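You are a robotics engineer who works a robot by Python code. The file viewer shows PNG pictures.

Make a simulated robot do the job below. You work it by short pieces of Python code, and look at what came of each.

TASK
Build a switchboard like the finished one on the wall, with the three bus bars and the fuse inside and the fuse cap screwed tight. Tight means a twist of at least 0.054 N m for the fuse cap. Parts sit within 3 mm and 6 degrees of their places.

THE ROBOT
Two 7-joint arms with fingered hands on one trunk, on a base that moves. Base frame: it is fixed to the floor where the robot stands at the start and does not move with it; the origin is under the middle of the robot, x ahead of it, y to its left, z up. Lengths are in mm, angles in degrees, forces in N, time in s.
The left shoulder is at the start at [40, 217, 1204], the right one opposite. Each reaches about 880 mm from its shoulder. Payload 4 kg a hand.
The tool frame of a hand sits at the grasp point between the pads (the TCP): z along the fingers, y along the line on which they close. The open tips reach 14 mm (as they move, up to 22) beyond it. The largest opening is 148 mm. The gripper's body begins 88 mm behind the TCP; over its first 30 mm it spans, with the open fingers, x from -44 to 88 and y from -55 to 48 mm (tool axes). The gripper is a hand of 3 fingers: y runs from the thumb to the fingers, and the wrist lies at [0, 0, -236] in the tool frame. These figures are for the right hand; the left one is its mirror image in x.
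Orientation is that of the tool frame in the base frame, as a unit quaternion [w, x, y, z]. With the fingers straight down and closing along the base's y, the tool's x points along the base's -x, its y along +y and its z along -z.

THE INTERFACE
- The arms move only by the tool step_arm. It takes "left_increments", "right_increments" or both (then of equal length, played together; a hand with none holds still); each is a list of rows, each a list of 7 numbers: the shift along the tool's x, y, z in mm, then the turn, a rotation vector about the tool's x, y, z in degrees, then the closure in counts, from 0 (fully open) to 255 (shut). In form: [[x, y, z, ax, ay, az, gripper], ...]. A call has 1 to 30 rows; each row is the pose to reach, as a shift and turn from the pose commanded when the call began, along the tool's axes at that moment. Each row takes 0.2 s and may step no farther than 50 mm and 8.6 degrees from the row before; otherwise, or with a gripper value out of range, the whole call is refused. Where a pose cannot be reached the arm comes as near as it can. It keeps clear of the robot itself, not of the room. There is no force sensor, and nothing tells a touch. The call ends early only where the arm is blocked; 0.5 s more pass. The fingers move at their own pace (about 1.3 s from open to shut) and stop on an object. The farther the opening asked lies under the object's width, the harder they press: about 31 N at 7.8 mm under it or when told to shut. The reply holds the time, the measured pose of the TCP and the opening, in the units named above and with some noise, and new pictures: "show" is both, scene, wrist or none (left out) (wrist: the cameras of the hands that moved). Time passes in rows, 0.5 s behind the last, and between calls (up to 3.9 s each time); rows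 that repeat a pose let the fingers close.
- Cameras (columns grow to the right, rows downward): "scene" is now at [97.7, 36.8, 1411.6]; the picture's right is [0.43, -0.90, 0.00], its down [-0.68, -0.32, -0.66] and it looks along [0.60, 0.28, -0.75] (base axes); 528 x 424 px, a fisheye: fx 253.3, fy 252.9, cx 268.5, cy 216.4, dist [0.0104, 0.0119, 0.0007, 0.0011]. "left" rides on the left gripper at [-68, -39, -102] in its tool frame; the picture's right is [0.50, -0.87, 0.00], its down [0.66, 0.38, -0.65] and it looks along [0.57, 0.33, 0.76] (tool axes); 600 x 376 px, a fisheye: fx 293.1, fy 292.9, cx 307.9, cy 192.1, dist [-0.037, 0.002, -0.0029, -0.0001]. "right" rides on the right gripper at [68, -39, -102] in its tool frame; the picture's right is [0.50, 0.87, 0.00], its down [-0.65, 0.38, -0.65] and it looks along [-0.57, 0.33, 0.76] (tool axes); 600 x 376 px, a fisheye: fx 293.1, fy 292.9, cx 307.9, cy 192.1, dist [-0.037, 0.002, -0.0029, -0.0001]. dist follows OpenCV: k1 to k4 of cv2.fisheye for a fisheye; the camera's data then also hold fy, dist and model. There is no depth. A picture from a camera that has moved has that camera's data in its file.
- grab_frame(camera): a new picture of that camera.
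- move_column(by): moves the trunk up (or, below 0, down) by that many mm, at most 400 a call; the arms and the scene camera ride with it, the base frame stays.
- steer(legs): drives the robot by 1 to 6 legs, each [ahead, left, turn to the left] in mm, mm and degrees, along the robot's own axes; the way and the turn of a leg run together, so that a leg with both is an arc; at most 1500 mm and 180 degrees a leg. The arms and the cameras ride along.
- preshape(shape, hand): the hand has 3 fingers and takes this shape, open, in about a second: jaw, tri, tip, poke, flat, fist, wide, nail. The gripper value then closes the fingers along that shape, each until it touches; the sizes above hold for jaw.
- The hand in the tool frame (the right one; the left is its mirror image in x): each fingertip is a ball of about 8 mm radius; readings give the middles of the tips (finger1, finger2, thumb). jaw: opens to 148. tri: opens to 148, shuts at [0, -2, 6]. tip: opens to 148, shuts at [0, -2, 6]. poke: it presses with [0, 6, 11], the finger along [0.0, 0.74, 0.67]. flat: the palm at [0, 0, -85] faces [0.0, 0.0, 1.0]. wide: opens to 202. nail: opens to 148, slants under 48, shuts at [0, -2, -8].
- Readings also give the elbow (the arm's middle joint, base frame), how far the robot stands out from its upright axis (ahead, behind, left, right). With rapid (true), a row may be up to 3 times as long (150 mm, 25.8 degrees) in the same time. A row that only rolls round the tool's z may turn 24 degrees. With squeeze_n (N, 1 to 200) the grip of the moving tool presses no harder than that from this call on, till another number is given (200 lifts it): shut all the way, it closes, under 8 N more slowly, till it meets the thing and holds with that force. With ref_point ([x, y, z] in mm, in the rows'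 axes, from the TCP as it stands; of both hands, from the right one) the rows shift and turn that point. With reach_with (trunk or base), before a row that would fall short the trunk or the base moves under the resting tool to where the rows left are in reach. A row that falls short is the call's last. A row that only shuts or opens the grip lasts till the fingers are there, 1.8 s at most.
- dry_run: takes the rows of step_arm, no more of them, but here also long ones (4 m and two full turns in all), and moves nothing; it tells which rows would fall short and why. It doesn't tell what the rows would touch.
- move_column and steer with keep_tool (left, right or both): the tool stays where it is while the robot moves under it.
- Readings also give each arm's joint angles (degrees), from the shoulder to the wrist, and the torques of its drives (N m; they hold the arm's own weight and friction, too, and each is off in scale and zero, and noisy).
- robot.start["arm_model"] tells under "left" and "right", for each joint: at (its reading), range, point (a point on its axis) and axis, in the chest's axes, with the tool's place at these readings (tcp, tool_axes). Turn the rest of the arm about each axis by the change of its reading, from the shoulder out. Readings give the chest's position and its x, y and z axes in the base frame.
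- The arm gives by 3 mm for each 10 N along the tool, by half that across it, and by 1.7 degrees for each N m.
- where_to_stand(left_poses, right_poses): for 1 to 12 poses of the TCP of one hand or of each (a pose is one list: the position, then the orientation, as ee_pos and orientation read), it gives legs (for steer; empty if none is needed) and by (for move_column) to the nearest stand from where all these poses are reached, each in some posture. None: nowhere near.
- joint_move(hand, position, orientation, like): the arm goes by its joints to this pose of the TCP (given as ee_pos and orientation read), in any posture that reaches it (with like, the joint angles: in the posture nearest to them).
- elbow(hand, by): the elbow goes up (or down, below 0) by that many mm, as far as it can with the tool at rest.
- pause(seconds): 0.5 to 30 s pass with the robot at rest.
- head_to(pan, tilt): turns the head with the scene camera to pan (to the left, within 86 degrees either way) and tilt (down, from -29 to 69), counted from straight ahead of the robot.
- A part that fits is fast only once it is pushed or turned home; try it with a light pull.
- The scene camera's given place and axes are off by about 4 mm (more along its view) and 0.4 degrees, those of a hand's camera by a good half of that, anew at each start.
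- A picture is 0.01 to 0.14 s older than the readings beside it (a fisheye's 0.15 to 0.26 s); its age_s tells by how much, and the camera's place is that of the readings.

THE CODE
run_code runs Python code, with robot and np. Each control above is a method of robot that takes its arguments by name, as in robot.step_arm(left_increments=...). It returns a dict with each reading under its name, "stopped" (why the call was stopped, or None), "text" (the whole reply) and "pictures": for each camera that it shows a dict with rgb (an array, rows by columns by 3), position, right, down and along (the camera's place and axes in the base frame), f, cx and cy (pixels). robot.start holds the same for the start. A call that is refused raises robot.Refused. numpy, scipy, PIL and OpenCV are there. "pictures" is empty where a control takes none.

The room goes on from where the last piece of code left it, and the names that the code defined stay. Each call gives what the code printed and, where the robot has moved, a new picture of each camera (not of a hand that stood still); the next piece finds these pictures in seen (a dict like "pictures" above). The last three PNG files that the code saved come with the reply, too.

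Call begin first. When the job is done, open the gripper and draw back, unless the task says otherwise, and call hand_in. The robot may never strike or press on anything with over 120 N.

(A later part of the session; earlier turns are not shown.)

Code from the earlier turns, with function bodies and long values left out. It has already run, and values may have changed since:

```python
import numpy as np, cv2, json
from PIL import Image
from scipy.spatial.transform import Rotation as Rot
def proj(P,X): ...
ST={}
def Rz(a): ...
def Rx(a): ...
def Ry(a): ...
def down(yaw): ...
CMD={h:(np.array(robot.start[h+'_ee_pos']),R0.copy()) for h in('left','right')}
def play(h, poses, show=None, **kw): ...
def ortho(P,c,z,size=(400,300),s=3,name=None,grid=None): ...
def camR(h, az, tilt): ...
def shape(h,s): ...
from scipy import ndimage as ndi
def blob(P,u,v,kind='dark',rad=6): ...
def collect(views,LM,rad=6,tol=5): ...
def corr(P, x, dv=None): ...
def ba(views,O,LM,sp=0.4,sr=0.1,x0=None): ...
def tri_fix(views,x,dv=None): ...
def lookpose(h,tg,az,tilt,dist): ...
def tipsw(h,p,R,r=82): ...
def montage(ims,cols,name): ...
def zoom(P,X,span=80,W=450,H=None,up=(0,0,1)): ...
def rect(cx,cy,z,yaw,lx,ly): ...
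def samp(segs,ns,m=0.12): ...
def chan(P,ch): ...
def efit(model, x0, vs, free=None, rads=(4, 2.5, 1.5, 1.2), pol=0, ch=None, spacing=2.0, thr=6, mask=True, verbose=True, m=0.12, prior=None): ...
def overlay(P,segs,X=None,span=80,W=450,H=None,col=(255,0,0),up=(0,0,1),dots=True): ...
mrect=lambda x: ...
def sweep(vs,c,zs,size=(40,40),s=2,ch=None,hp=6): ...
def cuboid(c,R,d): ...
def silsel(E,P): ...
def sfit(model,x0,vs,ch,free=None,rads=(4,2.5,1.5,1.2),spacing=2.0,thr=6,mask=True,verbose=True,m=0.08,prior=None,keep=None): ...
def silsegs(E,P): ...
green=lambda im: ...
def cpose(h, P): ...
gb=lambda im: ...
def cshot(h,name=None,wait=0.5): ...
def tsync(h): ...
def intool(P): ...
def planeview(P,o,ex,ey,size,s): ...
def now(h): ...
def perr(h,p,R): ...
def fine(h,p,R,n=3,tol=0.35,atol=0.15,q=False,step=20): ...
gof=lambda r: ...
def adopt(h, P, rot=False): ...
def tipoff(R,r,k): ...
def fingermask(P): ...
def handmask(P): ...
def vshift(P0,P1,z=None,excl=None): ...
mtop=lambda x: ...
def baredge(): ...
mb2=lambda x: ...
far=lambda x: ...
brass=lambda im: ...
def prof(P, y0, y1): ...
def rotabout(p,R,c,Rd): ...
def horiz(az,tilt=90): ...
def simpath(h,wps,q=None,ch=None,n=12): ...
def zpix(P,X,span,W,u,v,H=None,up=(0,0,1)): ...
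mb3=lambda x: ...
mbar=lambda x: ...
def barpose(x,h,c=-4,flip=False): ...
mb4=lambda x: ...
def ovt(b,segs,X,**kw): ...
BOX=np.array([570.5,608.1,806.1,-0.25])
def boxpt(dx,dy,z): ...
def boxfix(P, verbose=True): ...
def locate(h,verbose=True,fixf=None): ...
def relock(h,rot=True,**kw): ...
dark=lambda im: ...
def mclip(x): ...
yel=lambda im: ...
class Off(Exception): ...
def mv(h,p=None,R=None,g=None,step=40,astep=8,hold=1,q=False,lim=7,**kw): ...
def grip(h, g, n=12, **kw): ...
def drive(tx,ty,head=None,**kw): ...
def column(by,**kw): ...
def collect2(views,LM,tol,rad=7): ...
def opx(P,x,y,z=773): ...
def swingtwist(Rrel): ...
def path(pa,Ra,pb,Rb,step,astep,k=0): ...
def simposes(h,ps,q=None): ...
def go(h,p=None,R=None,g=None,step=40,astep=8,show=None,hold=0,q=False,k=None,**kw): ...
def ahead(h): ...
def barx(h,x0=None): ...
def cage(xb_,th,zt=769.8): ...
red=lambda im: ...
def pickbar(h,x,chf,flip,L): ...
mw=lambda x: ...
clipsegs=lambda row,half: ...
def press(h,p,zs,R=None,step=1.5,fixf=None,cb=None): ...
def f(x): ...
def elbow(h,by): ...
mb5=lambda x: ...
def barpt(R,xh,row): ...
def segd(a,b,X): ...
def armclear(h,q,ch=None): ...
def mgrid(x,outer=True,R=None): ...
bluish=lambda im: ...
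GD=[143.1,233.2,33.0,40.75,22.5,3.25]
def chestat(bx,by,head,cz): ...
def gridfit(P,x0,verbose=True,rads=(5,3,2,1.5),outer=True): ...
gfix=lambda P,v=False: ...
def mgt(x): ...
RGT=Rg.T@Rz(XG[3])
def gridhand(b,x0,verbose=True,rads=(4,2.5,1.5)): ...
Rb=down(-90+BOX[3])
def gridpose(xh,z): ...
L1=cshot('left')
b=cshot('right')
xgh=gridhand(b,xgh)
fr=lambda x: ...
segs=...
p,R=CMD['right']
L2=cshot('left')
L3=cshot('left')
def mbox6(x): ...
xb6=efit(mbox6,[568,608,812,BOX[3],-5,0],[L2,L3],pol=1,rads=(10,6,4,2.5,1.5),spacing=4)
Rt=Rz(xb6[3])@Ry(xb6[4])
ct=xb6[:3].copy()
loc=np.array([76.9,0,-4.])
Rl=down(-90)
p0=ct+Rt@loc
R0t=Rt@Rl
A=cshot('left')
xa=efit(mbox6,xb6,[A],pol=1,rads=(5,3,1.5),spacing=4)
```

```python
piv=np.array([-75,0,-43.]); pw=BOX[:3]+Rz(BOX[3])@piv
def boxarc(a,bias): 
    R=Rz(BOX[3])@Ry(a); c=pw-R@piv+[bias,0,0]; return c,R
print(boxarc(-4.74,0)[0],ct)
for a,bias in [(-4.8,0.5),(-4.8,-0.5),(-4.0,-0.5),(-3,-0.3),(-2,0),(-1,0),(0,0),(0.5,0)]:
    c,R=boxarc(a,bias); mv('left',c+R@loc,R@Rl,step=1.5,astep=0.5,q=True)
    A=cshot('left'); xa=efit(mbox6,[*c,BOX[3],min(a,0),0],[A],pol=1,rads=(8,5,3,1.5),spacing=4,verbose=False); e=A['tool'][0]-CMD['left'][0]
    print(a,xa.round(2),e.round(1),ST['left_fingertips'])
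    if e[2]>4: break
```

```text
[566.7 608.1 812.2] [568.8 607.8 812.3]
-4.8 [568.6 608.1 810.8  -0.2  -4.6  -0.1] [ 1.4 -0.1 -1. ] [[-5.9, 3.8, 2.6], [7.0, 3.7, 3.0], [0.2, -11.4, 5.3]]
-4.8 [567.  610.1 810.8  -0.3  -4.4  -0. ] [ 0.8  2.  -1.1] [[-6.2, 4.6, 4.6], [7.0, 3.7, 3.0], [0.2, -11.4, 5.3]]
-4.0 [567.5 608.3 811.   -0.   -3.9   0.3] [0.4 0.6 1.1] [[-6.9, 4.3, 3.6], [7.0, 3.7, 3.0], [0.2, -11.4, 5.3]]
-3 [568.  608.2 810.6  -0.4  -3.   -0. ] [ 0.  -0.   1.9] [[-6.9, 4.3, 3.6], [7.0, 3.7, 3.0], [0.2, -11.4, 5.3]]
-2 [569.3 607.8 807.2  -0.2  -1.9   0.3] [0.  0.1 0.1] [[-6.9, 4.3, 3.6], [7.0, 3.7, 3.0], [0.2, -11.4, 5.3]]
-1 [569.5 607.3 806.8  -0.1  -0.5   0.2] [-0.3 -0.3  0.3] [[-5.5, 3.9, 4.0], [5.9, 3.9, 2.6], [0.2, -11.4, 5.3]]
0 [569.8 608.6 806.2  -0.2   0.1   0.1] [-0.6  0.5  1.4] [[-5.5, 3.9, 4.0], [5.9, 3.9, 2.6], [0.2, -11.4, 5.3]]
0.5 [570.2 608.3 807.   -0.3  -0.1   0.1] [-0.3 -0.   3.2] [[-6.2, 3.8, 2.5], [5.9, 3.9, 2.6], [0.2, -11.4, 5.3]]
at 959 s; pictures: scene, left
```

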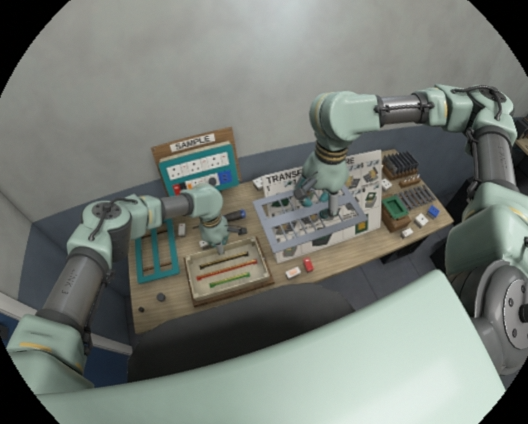

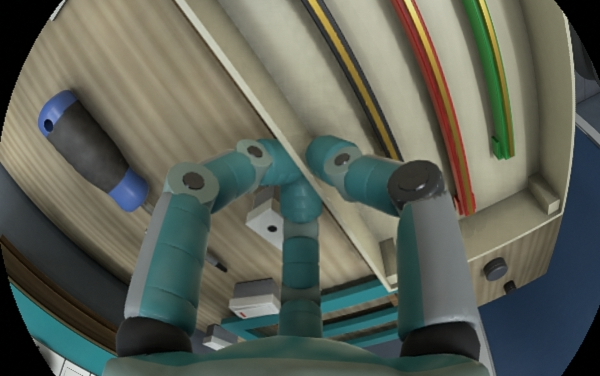

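```python
def radii(h): t=np.array(ST[h+'_fingertips']); return np.hypot(t[:,0],t[:,1])
def release(h,r,n=10,tol=1.5,**kw):
    mv(h,g=gof(r),q=True,hold=2,**kw)
    for i in range(n):
        if np.abs(radii(h)-r).max()<tol: break
        go(h,q=True,hold=2)
    print('release',radii(h).round(1),i); return np.abs(radii(h)-r).max()<tol
c,R=boxarc(0,0); mv('left',c+R@loc+[0,0,1],R@Rl,q=True)
assert release('left',26)
mv('left',c+R@loc+[0,0,35],step=6); mv('left',[590,610,920],camR('left',0,20),g=0,step=20)
Vs=[cshot('left') for i in range(3)]
mv('left',[560,690,910],camR('left',-90,15),step=25); Vs+=[cshot('left') for i in range(2)]
xb6n=efit(mbox6,[*BOX,0,0],Vs,pol=1,rads=(4,2.5,1.5),spacing=4)
for P in Vs: print(boxfix(P,False))
```

```text
release [25.9 25.9 25.7] 0
left to [647.4 607.8 837.1] err [-0.8  0.9  0.4] [0.1 0.  0. ] w 36.9 j [75, 1, -119, 63, 108, -68, 84] t 963.4
left to [590. 610. 920.] err [-0.3  0.3  1. ] [ 0.1 -0.   0.1] w 146.6 j [77, 5, -104, 66, 131, -96, 28] t 965.9
left to [560. 690. 910.] err [ 0.8 -0.8  1.7] [0.2 0.2 0. ] w 146.6 j [75, 14, -106, 97, 106, -107, -28] t 970.4
fit [569.23, 607.95, 805.53, -0.3, -0.2, -0.05] n [136, 136, 136, 115, 114] of 154 med 0.17
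[-1.3 -0.1 -0.7 -0.1]
[-1.3 -0.2 -0.6 -0.1]
[-1.2 -0.1 -0.6 -0.1]
[ 0.2 -0.1  0.3 -0.1]
[ 0.2 -0.2  0.2 -0.1]
at 971 s; pictures: scene, left
```

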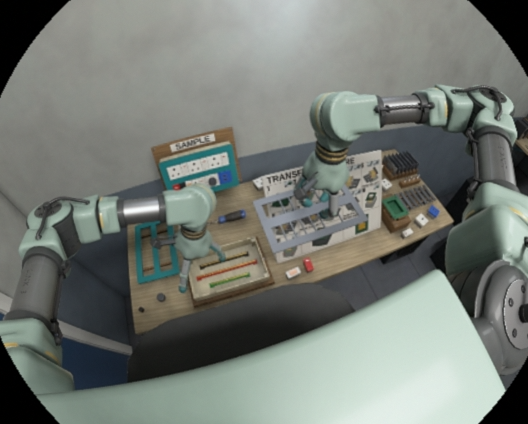

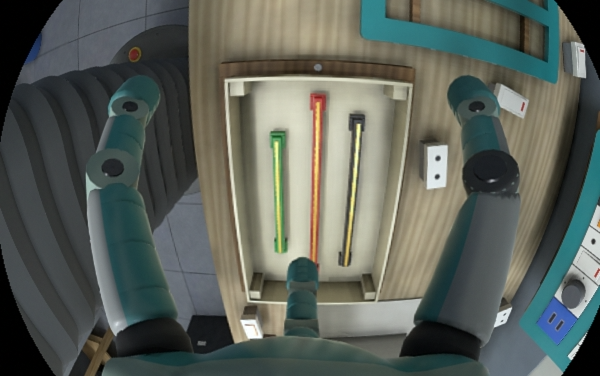

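```python
BOX=np.array([570.0,608.0,806.1,-0.33])
V=[]
for P in (Vs[0],Vs[3]):
    d=boxfix(P,False); Q=dict(P); Q['position']=P['position']-d[:3]; V.append(Q)
brass=lambda im: np.minimum(im[...,0],im[...,1])
STR=[]
for row,h in((-36,63),(0,96),(36,79)):
    x=efit(mrect,[*boxpt(row,0,782.9),BOX[3],3.4,2*h],V,pol=1,ch=brass,rads=(4,2.5,1.5,1.2),spacing=2); STR.append(x)
    print(Rz(-BOX[3])@(x[:3]-BOX[:3]),x[3]-BOX[3])
segs=sum([rect(*x) for x in STR],[])
montage([overlay(P,segs,[570,608,783],230,700,up=(1,0,0)) for P in V],2,'a.png')
```

```text
fit [534.03, 608.06, 784.03, -0.25, 3.1, 122.34] n [86, 84] of 86 med 0.1
[-36.   -0.1 -22.1] 0.0765255683246816
fit [570.05, 608.03, 784.78, -0.25, 2.99, 194.14] n [86, 73] of 86 med 0.1
[  0.    0.  -21.3] 0.0795451734128182
fit [605.85, 607.8, 785.2, -0.28, 3.17, 158.27] n [86, 83] of 86 med 0.11
[ 35.8   0.  -20.9] 0.04938341648377731
at 971 s; pictures: a.png
```

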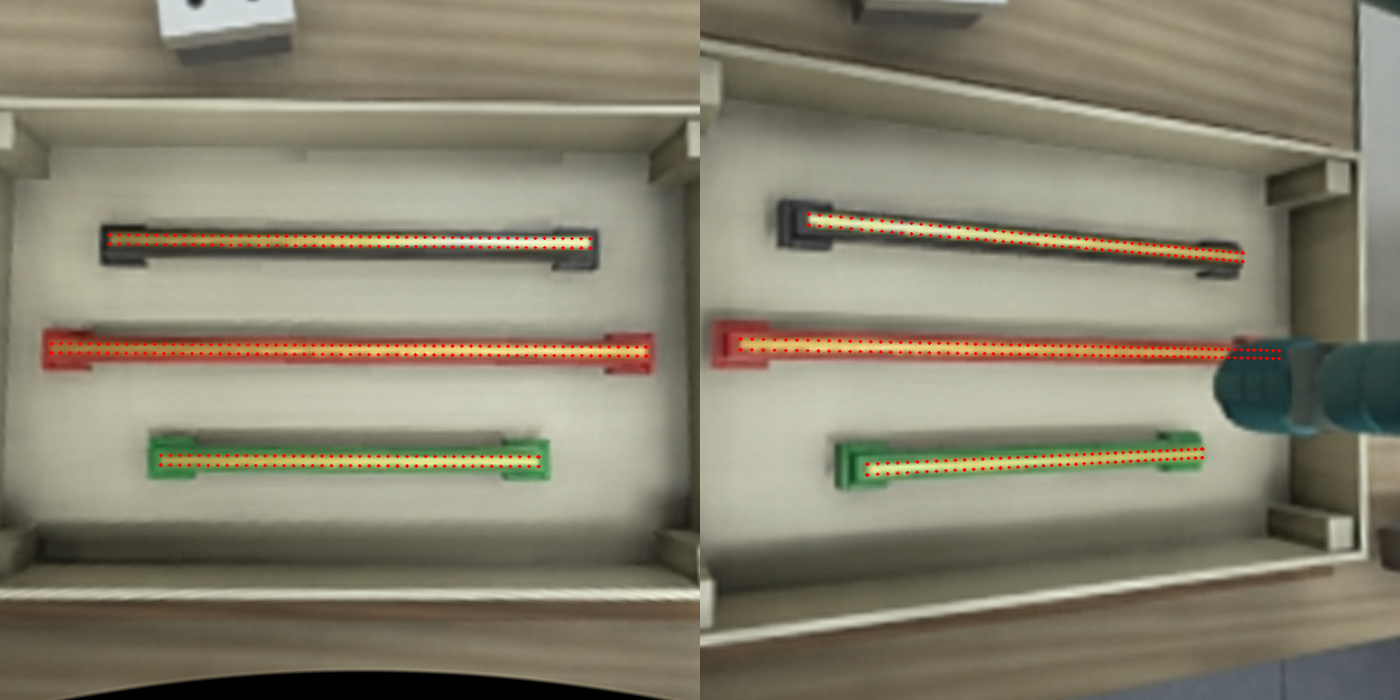

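```python
BOX[3]=-0.28
mv('left',[520,860,930],camR('left',-75,10),step=30)
mv('right',[540,560,1070],Rb,step=25); mv('right',[578,586,900],step=20)
b=cshot('right'); adopt('right',b); xgh=gridhand(b,xgh)
p,R=gridpose(xgh,822); mv('right',p,R,step=10)
def polyfill(P,segs,m,val):
    pts=np.concatenate([np.linspace(a,c,12) for a,c in segs]); cv2.fillPoly(m,[np.round(proj(P,pts)).astype(np.int32)],val)
def gridmask(b,xh):
    Q=intool(b); S=mgt(xh); m=np.zeros(b['rgb'].shape[:2],np.uint8); polyfill(Q,S[:4],m,1)
    for i in range(4,len(S),4): polyfill(Q,[(c,a) for a,c in S[i:i+4]],m,0)
    return ndi.binary_dilation(m>0,iterations=5)
def mstr(x):
    R=Rz(x[3]); c=np.array(x[:3]); return [(c+R@a,c+R@e) for row,L in((-36,122.3),(0,194.1),(36,158.3)) for a,e in rect(row,0,-21.4,0,3.1,L)]
def gridrel(show=False):
    global xgh
    b=cshot('right'); xgh=gridhand(b,xgh,False); Q=dict(b); Q['hm']=handmask(b)|gridmask(b,xgh)
    x=efit(mstr,BOX,[Q],pol=1,ch=brass,rads=(5,3,1.5,1.2),spacing=2,thr=12,verbose=show,prior=[.02,.02,.5,.02])
    c=b['tool'][0]+b['tool'][1]@xgh[:3]; Rw=b['tool'][1]@Rx(xgh[4])@Ry(xgh[5])@Rz(xgh[3])@RGT
    d=Rz(-x[3])@(c-x[:3]); a=np.degrees(Rot.from_matrix(Rz(-x[3])@Rw).as_rotvec())
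    print('grid rel box',d.round(2),a.round(2),'frame',(x-BOX).round(1),'err',(b['tool'][0]-CMD['right'][0]).round(1),'xgh',xgh.round(1))
    if show: Image.fromarray(overlay(b,mstr(x),[570,620,783],220,900,up=(1,0,0))).save('b.png')
    return d,a,b
for i in range(2): d,a,b=gridrel(True)
```

```text
left to [520. 860. 930.] err [-1.8  0.5  0.7] [ 0.1  0.1 -0.1] w 146.6 j [76, 45, -106, 117, 100, -100, -28] t 973.3
right to [ 540.  560. 1070.] err [-1.7  3.5  1. ] [ 0.1 -0.1  0.2] w 35.6 j [101, 21, -108, 116, 118, -87, 119] t 976.5
right to [578. 586. 900.] err [ 0.2  3.1 -1.7] [-0.1 -0.1  0.1] w 35.6 j [80, 14, -112, 95, 99, -79, 108] t 978.7
fit [23.4, -7.73, 3.64, 0.03, -0.45, -1.78] n [243] of 574 med 0.23
right to [577.7 584.5 824.9] err [ 0.5 -1.4  1.7] [-0.3 -0.3 -0. ] w 35.6 j [70, 14, -112, 86, 91, -73, 102] t 981.2
fit [570.01, 607.97, 807.57, -0.48] n [77] of 258 med 0.07
grid rel box [ 0.  -1.6 15.8] [-0.1 -0.1  0.2] frame [ 0.  -0.   1.5 -0.2] err [ 0.  -1.5  1.5] xgh [23.3 -7.8  3.6 -0.  -0.3 -1.6]
fit [570.04, 607.97, 807.66, -0.46] n [77] of 258 med 0.08
grid rel box [ 0.1 -1.6 15.8] [-0.1 -0.1  0.2] frame [ 0.  -0.   1.6 -0.2] err [ 0.1 -1.6  1.6] xgh [23.3 -7.8  3.6 -0.  -0.3 -1.6]
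at 982 s; pictures: scene, right, left, b.png
```

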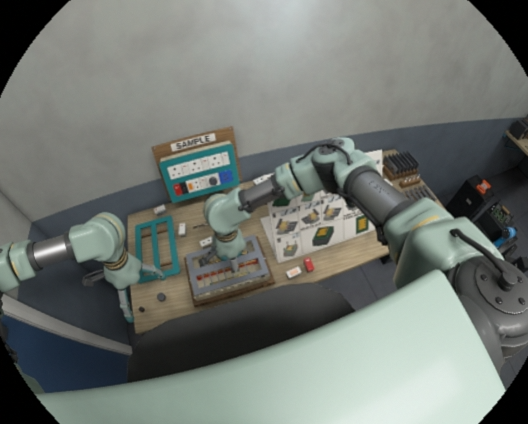

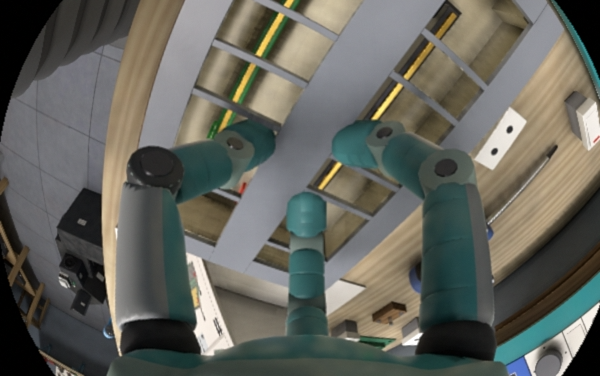

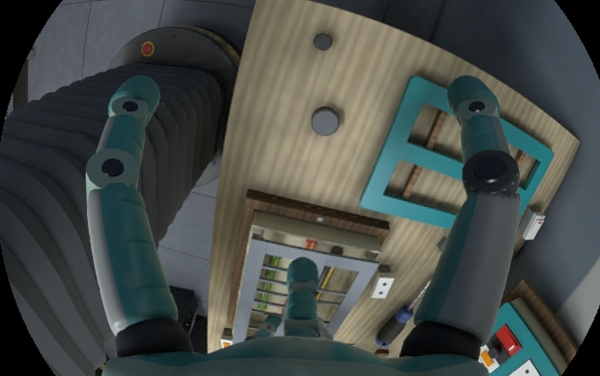

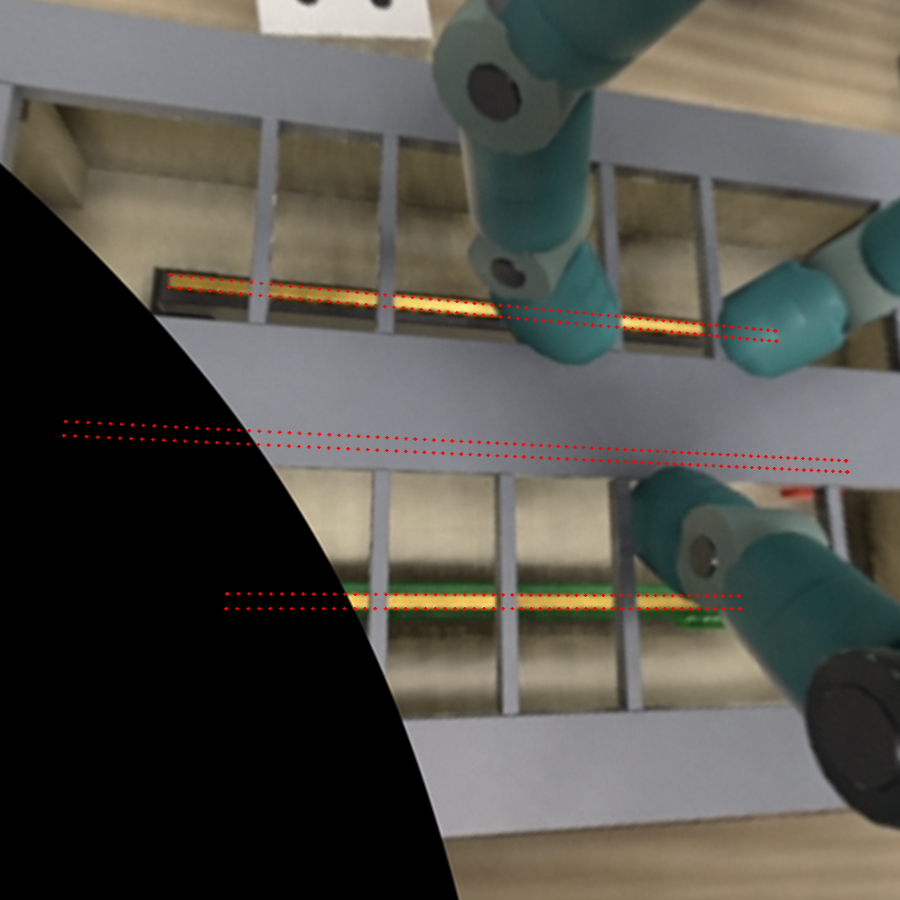

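```python
def gridcorr(d,a,ztop,step=2,lev=0.7):
    p,R=CMD['right']; c=p+R@xgh[:3]
    dR=Rot.from_rotvec(-np.radians(a*np.array([lev,lev,1]))).as_matrix(); R2=dR@R
    c2=c-Rz(BOX[3])@(d-np.array([0,0,ztop])); mv('right',c2-R2@xgh[:3],R2,step=step,q=True)
gridcorr(d,a,8); d,a,b=gridrel()
gridcorr(d,a,5); d,a,b=gridrel(True)
L1=cshot('left'); Image.fromarray(zoom(L1,[570,690,806],200,900)).save('a.png')
```

```text
grid rel box [-0.2 -0.8  8.2] [-0.1  0.4  0.2] frame [ 1.1  1.2  0.7 -0.2] err [ 1.1 -1.2  0.9] xgh [23.3 -7.8  3.6 -0.  -0.3 -1.6]
fit [569.57, 608.94, 806.8, -0.45] n [70] of 258 med 0.07
grid rel box [1.2 0.7 5.2] [ 0.1 -0.2 -0.2] frame [-0.4  0.9  0.7 -0.2] err [ 0.7 -0.8  1.1] xgh [23.3 -7.8  3.6 -0.  -0.4 -1.6]
at 986 s; pictures: scene, right, b.png, a.png
```

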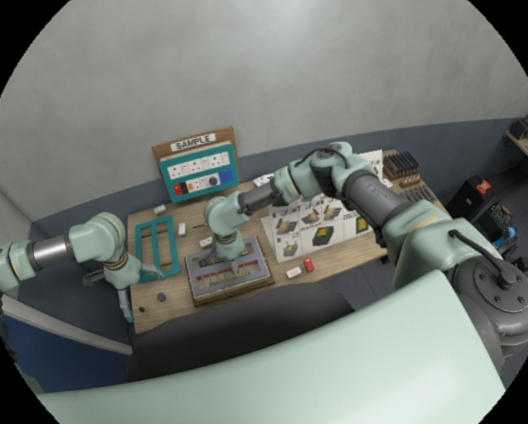

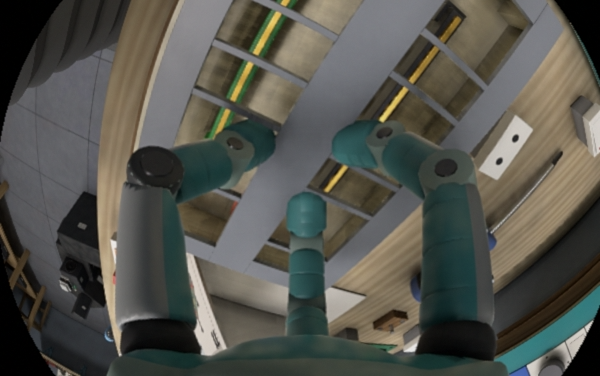

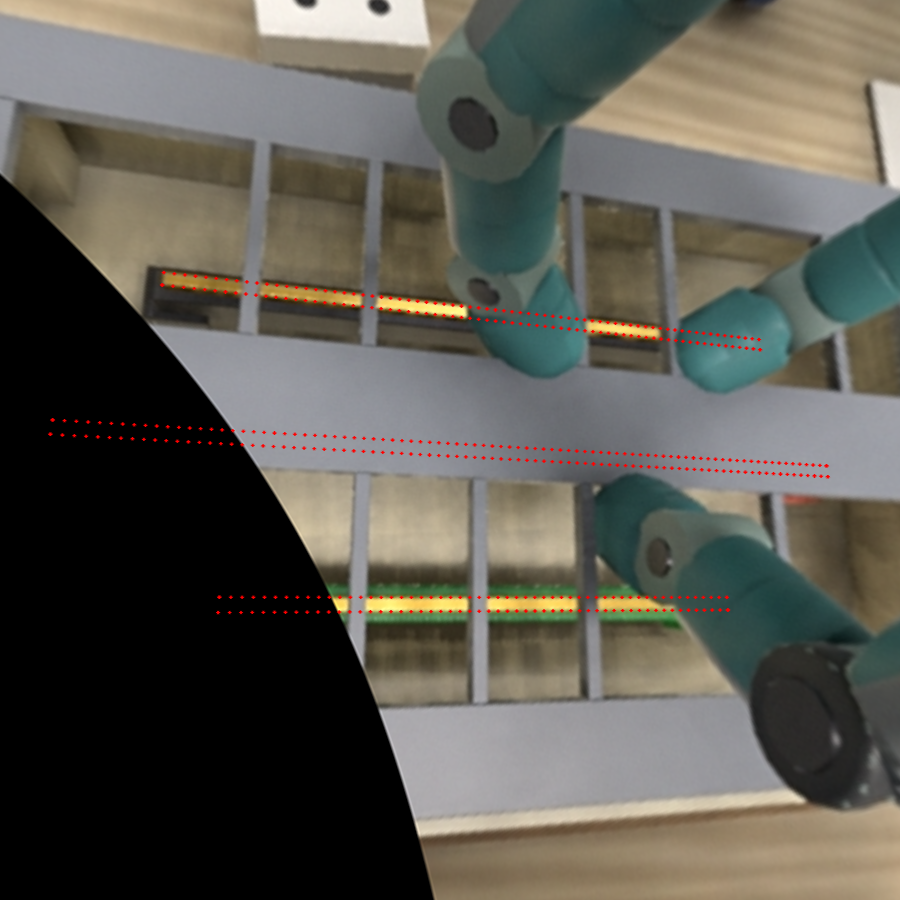

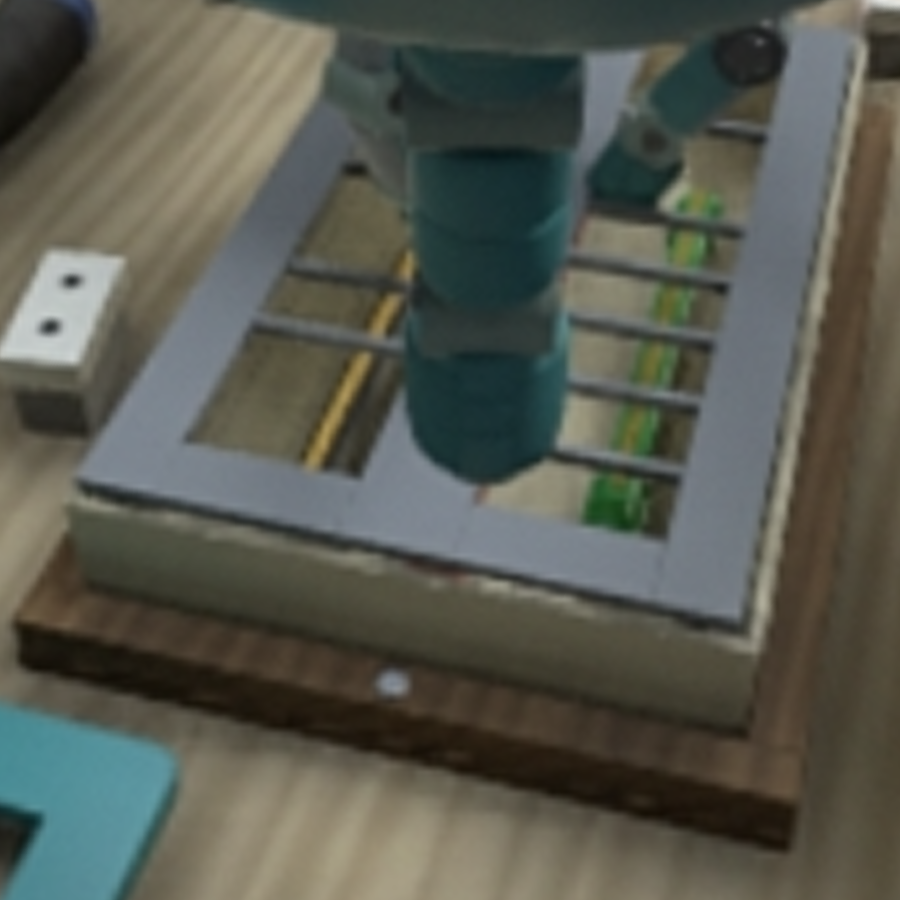

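```python
gridcorr(d*[0.8,0.8,1],a*0.5,4.5); d,a,b=gridrel()
gridcorr(d*[0.7,0.7,1],a*0.3,-1.2,step=1); d,a,b=gridrel(True)
L1=cshot('left'); Image.fromarray(zoom(L1,[570,690,806],200,900)).save('a.png')
```

```text
grid rel box [-0.8  0.1  4.4] [ 0.1  0.1 -0.2] frame [-0.1  0.7  1.6 -0.1] err [ 0.1 -1.   1.6] xgh [23.4 -7.9  3.3 -0.  -0.1 -1.5]
fit [569.82, 609.36, 806.92, -0.37] n [68] of 258 med 0.06
grid rel box [-0.8  0.4  1.8] [-0.1  1.8 -0.2] frame [-0.2  1.4  0.8 -0.1] err [-0.6  0.1  3.1] xgh [23.3 -7.8  2.6  0.   1.6 -1.7]
at 989 s; pictures: scene, right, b.png, a.png
```

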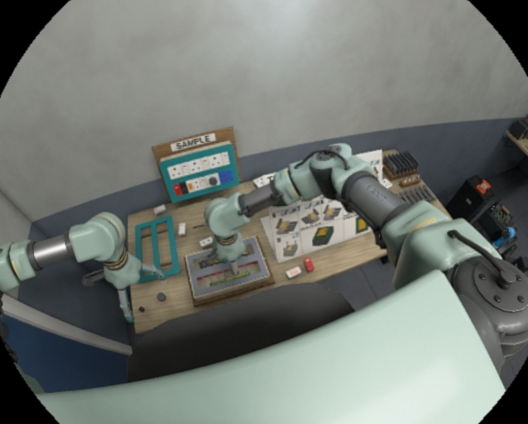

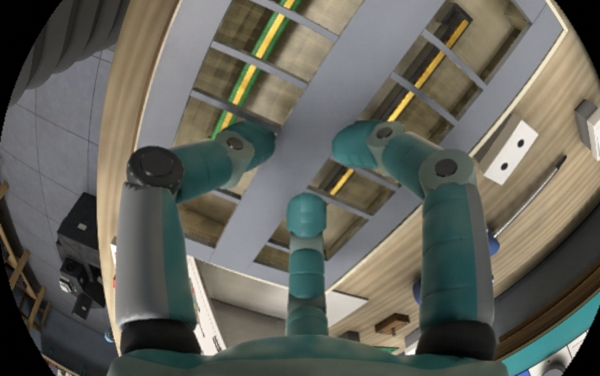

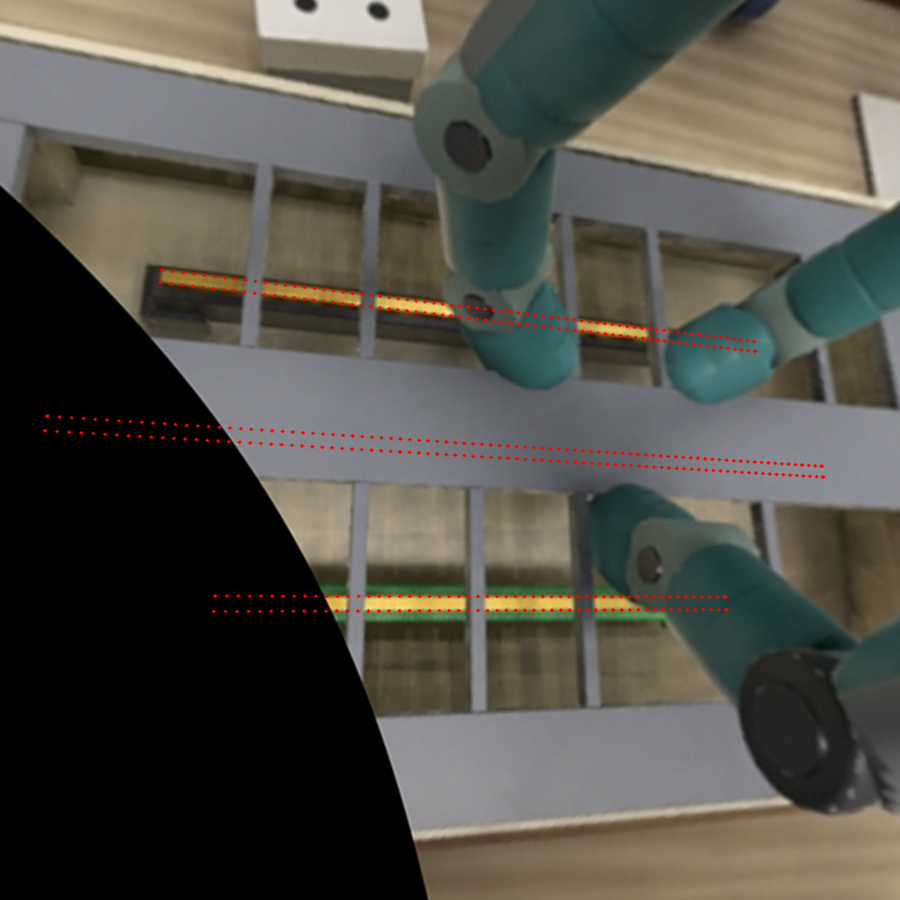

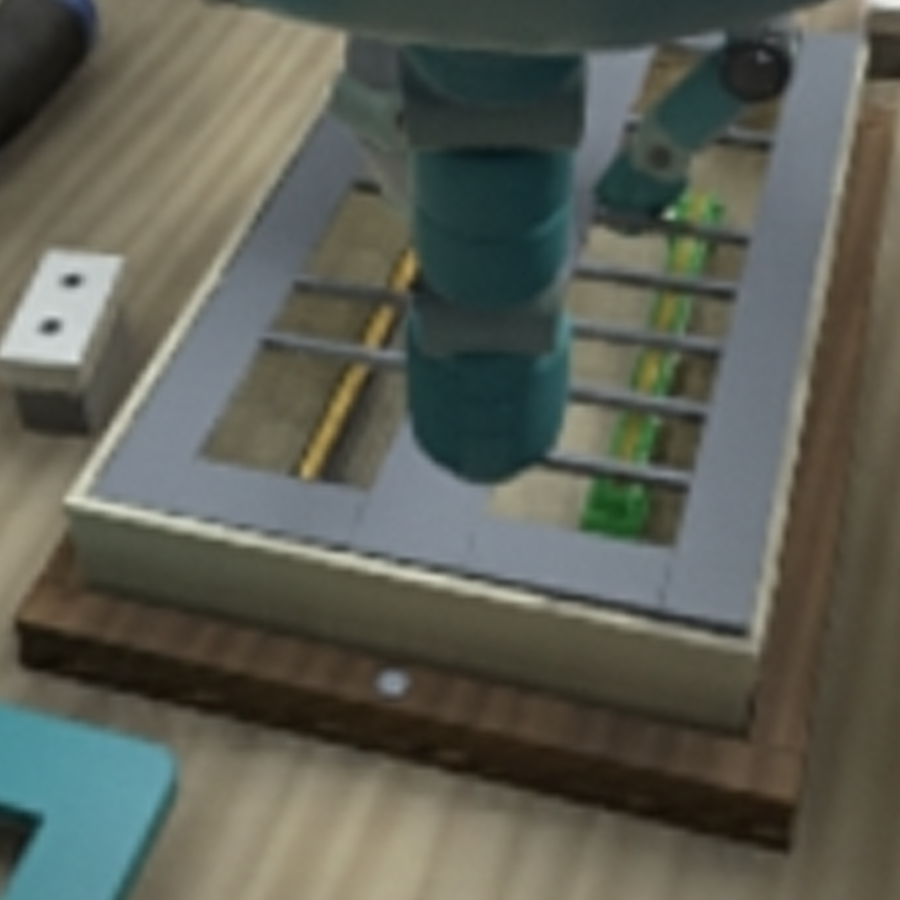

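```python
p,R=CMD['right']; pS=p.copy()
mv('right',p+[2.2,0,0.5],step=0.7,q=True); d,a,b=gridrel()
mv('right',p+[1.2,0,-1],step=0.7,q=True); d,a,b=gridrel(True)
L1=cshot('left'); Image.fromarray(zoom(L1,[570,690,806],200,900)).save('a.png')
```

```text
grid rel box [ 0.5 -0.3 -0.6] [ 0.3 -0.1  0. ] frame [ 0.5  1.7  0.4 -0.2] err [-0.6 -0.2  0.7] xgh [23.2 -8.   3.5 -0.2 -0.3 -1.4]
fit [570.54, 609.74, 806.43, -0.52] n [68] of 258 med 0.07
grid rel box [ 0.5 -0.1 -0.6] [0.3 0.1 0. ] frame [ 0.5  1.7  0.3 -0.2] err [0.4 0.1 1.8] xgh [23.1 -8.   3.2 -0.2 -0.1 -1.4]
at 993 s; pictures: scene, b.png, a.png
```

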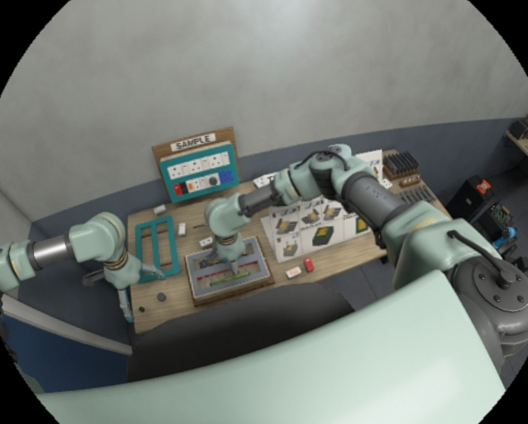

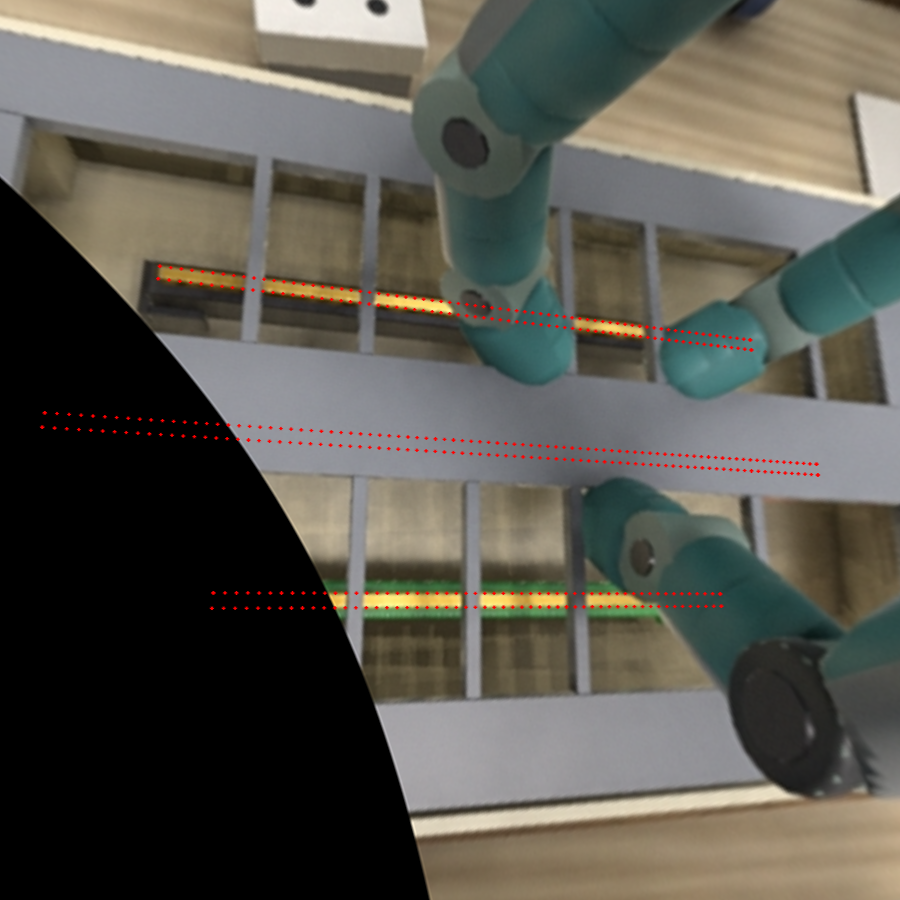

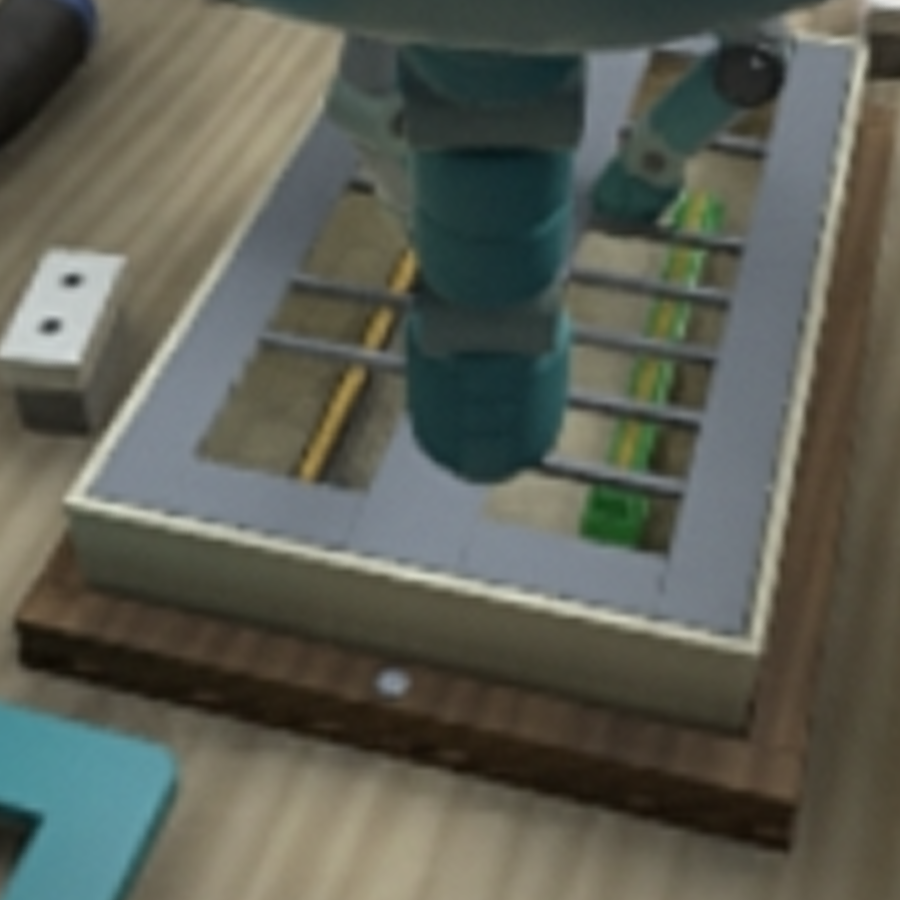

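```python
p0=pS+[0.7,0,0]
for dz in (-2.5,-4,-5.5,-2,1,3.5,0):
    go('right',p0+[0,0,dz],step=1,hold=1,q=True); print(dz,end=' '); d,a,b=gridrel(); print('   ',ST['right_fingertips'])
```

```text
-2.5 grid rel box [ 0.1 -0.1 -0.7] [ 0.3 -0.   0. ] frame [ 0.3  1.3  1.7 -0.2] err [ 0.1 -0.4  4.5] xgh [23.3 -7.9  3.1 -0.2 -0.1 -1.5]
    [[19.1, 9.9, 3.5], [-17.6, 10.4, 4.8], [-0.4, -24.6, 4.7]]
-4 grid rel box [ 0.  -0.  -0.7] [ 0.3 -0.   0. ] frame [ 0.3  1.2  1.7 -0.2] err [ 0.1 -0.5  5.8] xgh [23.3 -7.9  2.9 -0.2 -0.1 -1.5]
    [[19.1, 9.9, 3.5], [-17.6, 10.4, 4.8], [-0.4, -24.6, 4.7]]
-5.5 grid rel box [ 0.1  0.1 -0.6] [ 0.2 -0.   0.1] frame [ 1.5  0.9  0.9 -0.1] err [ 1.5 -0.5  5.9] xgh [23.1 -8.1  2.3 -0.2 -0.1 -1.5]
    [[17.7, 9.3, 4.2], [-17.9, 9.5, 3.7], [-0.4, -24.6, 4.7]]
-2 grid rel box [ 0.1 -0.  -0.7] [ 0.2 -0.   0. ] frame [ 0.3  2.1  0.7 -0.1] err [0.4 0.6 2.7] xgh [23.1 -8.2  2.8 -0.2 -0.2 -1.4]
    [[17.7, 9.3, 4.2], [-18.7, 9.0, 3.9], [0.5, -25.9, 4.8]]
1 grid rel box [ 0.1 -0.  -0.6] [0.3 0.1 0. ] frame [-0.7  0.7  0.5 -0.1] err [-0.8 -1.   0.3] xgh [23.2 -7.9  3.6 -0.2 -0.2 -1.4]
    [[19.0, 10.4, 4.6], [-19.3, 9.7, 4.6], [1.2, -24.9, 4.6]]
3.5 grid rel box [ 0.   0.4 -0.6] [-0.2 -0.  -0.2] frame [-0.6  2.4  2.4  0.1] err [-0.7  1.1  0.4] xgh [23.3 -8.   4.2 -0.2 -0.2 -1.9]
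    [[19.0, 10.4, 4.6], [-19.3, 9.7, 4.6], [0.3, -26.5, 5.2]]
0 grid rel box [ 0.1 -0.1 -0.7] [0.3 0.  0.1] frame [ 0.7  1.4 -0.1 -0.2] err [ 0.4 -0.4  0.7] xgh [23.3 -7.8  3.7 -0.1 -0.2 -1.4]
    [[19.0, 10.4, 4.6], [-19.3, 9.7, 4.6], [0.5, -24.8, 4.9]]
at 1003 s; pictures: scene
```

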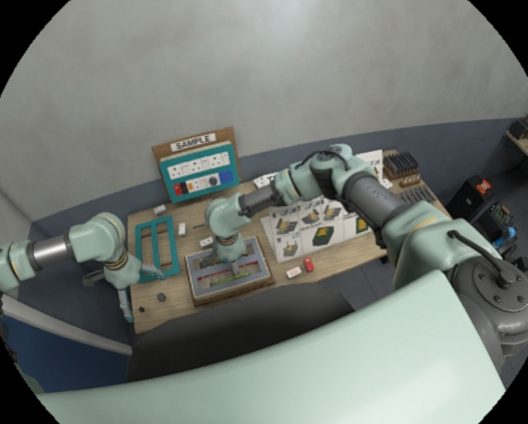

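```python
assert release('right',32)
p,R=CMD['right']; mv('right',p+[0,0,14],step=3); mv('right',p+[0,0,60],step=15)
mv('right',[580,600,900],camR('right',0,20),g=0,step=20)
G1=cshot('right'); x=efit(mbox6,[*BOX,0,0],[G1],pol=1,rads=(4,2.5,1.5),spacing=4); d=boxfix(G1,False)
xg=efit(mgrid,[*(BOX+d)[:2],805.4+d[2],BOX[3],*GD],[G1],pol=0,rads=(2.5,1.5),spacing=4,free=[0,1,2,3]); print(xg[:4]-BOX-d)
Image.fromarray(ortho(G1,(570,608),805.4+d[2],(270,180),4)).save('a.png')
```

```text
release [33.2 32.6 32.2] 0
right to [577.9 586.3 821.5] err [-0.8  0.6  1.8] [-0.2  0.  -0. ] w 45.8 j [70, 14, -112, 86, 91, -72, 102] t 1005.6
right to [577.9 586.3 867.5] err [-0.6 -1.4 -0.4] [-0.2 -0.1 -0.1] w 45.8 j [75, 15, -111, 92, 95, -76, 106] t 1006.8
right to [580. 600. 900.] err [2.  0.9 0.6] [-0.1  0.   0.1] w 147.6 j [73, 9, -100, 70, 126, -98, 31] t 1009.0
fit [571.23, 610.78, 806.6, -0.49, -0.19, 0.1] n [109] of 154 med 0.05
fit [571.2, 610.58, 807.19, -0.49, 143.1, 233.2, 33.0, 40.75, 22.5, 3.25] n [456] of 574 med 0.27
[-0.1 -0.3  0.5  0. ]
at 1009 s; pictures: scene, right, a.png
```

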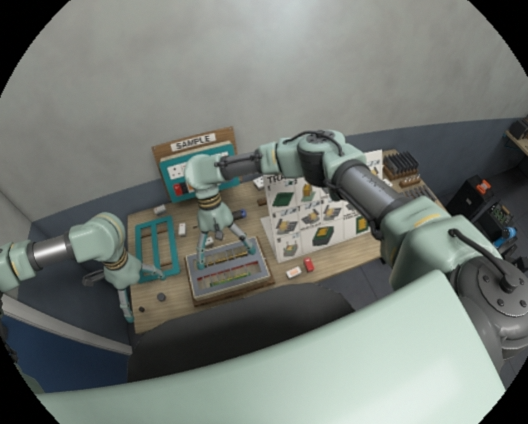

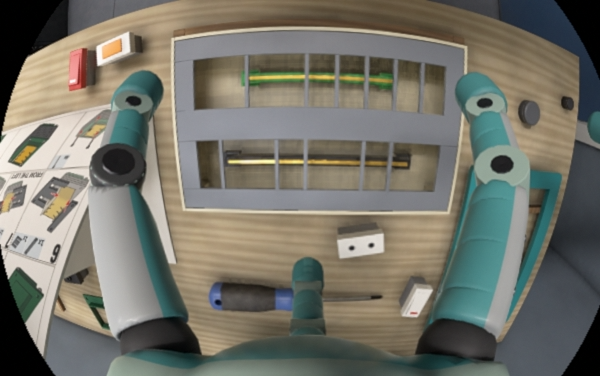

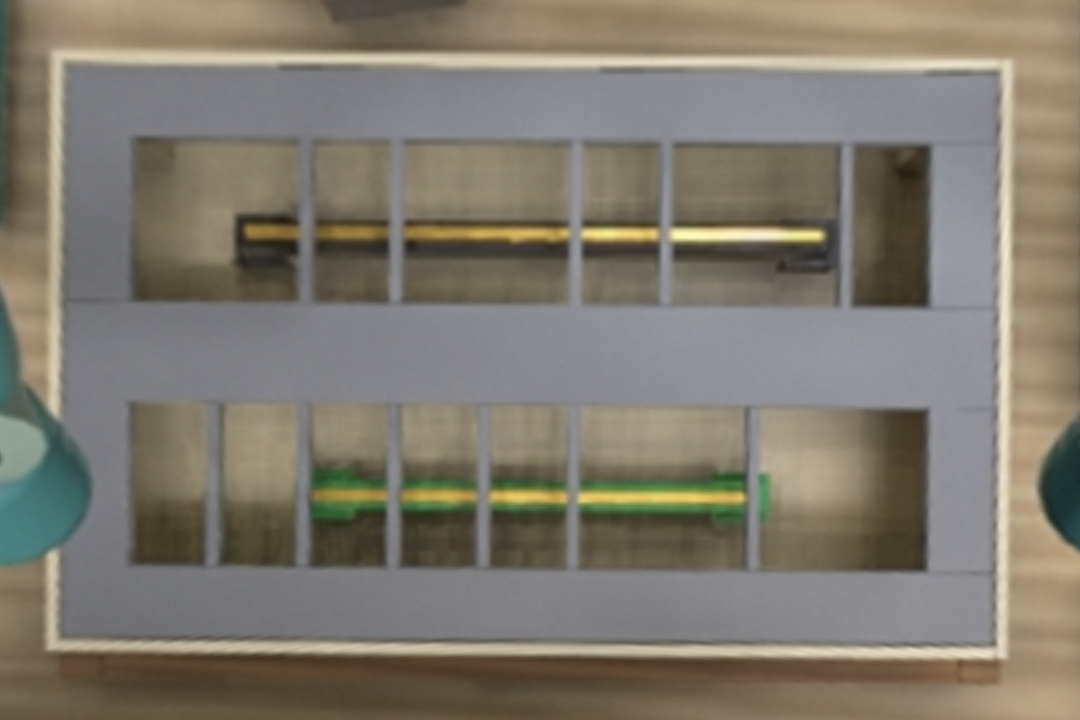

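```python
print(simpath('right',[((500,520,900),camR('right',-60,10)),((470,440,850),camR('right',-60,0)),((480,390,850),camR('right',0,10))]))
mv('right',[500,520,900],camR('right',-60,10),g=gof(60),step=25); mv('right',[470,440,850],camR('right',-60,0),step=20)
m1=cshot('right','m1')
mv('right',[465,390,850],camR('right',0,0),step=20); m2=cshot('right','m2')
montage([zoom(P,X,70,500) for P in (m1,m2) for X in ([482,412,778],[490,352,778])],2,'a.png')
Image.fromarray(ortho(m2,(485,385),789.7,(140,80),7,grid=10)).save('b.png')
```

```text
[(0, [75, 32, -109, 114, 92, -74, 106], [484.0, 227.0, 1234.0]), (0, [70, 39, -116, 119, 77, -79, 114], [453.0, 192.0, 1212.0]), (0, [74, 43, -119, 109, 94, -72, 32], [447.0, 171.0, 1239.0])]
right to [500. 520. 900.] err [-0.6 -1.6  0.7] [-0.  -0.2  0.1] w 102.9 j [75, 33, -110, 115, 92, -74, 107] t 1011.7
right to [470. 440. 850.] err [-0.4 -1.7  2.8] [ 0.  -0.1  0.1] w 102.9 j [70, 39, -116, 120, 77, -79, 115] t 1013.7
right to [465. 390. 850.] err [-0.3 -0.5  1.9] [ 0.2 -0.1  0. ] w 102.9 j [74, 46, -122, 121, 74, -72, 49] t 1016.3
at 1017 s; pictures: scene, right, a.png, b.png
```

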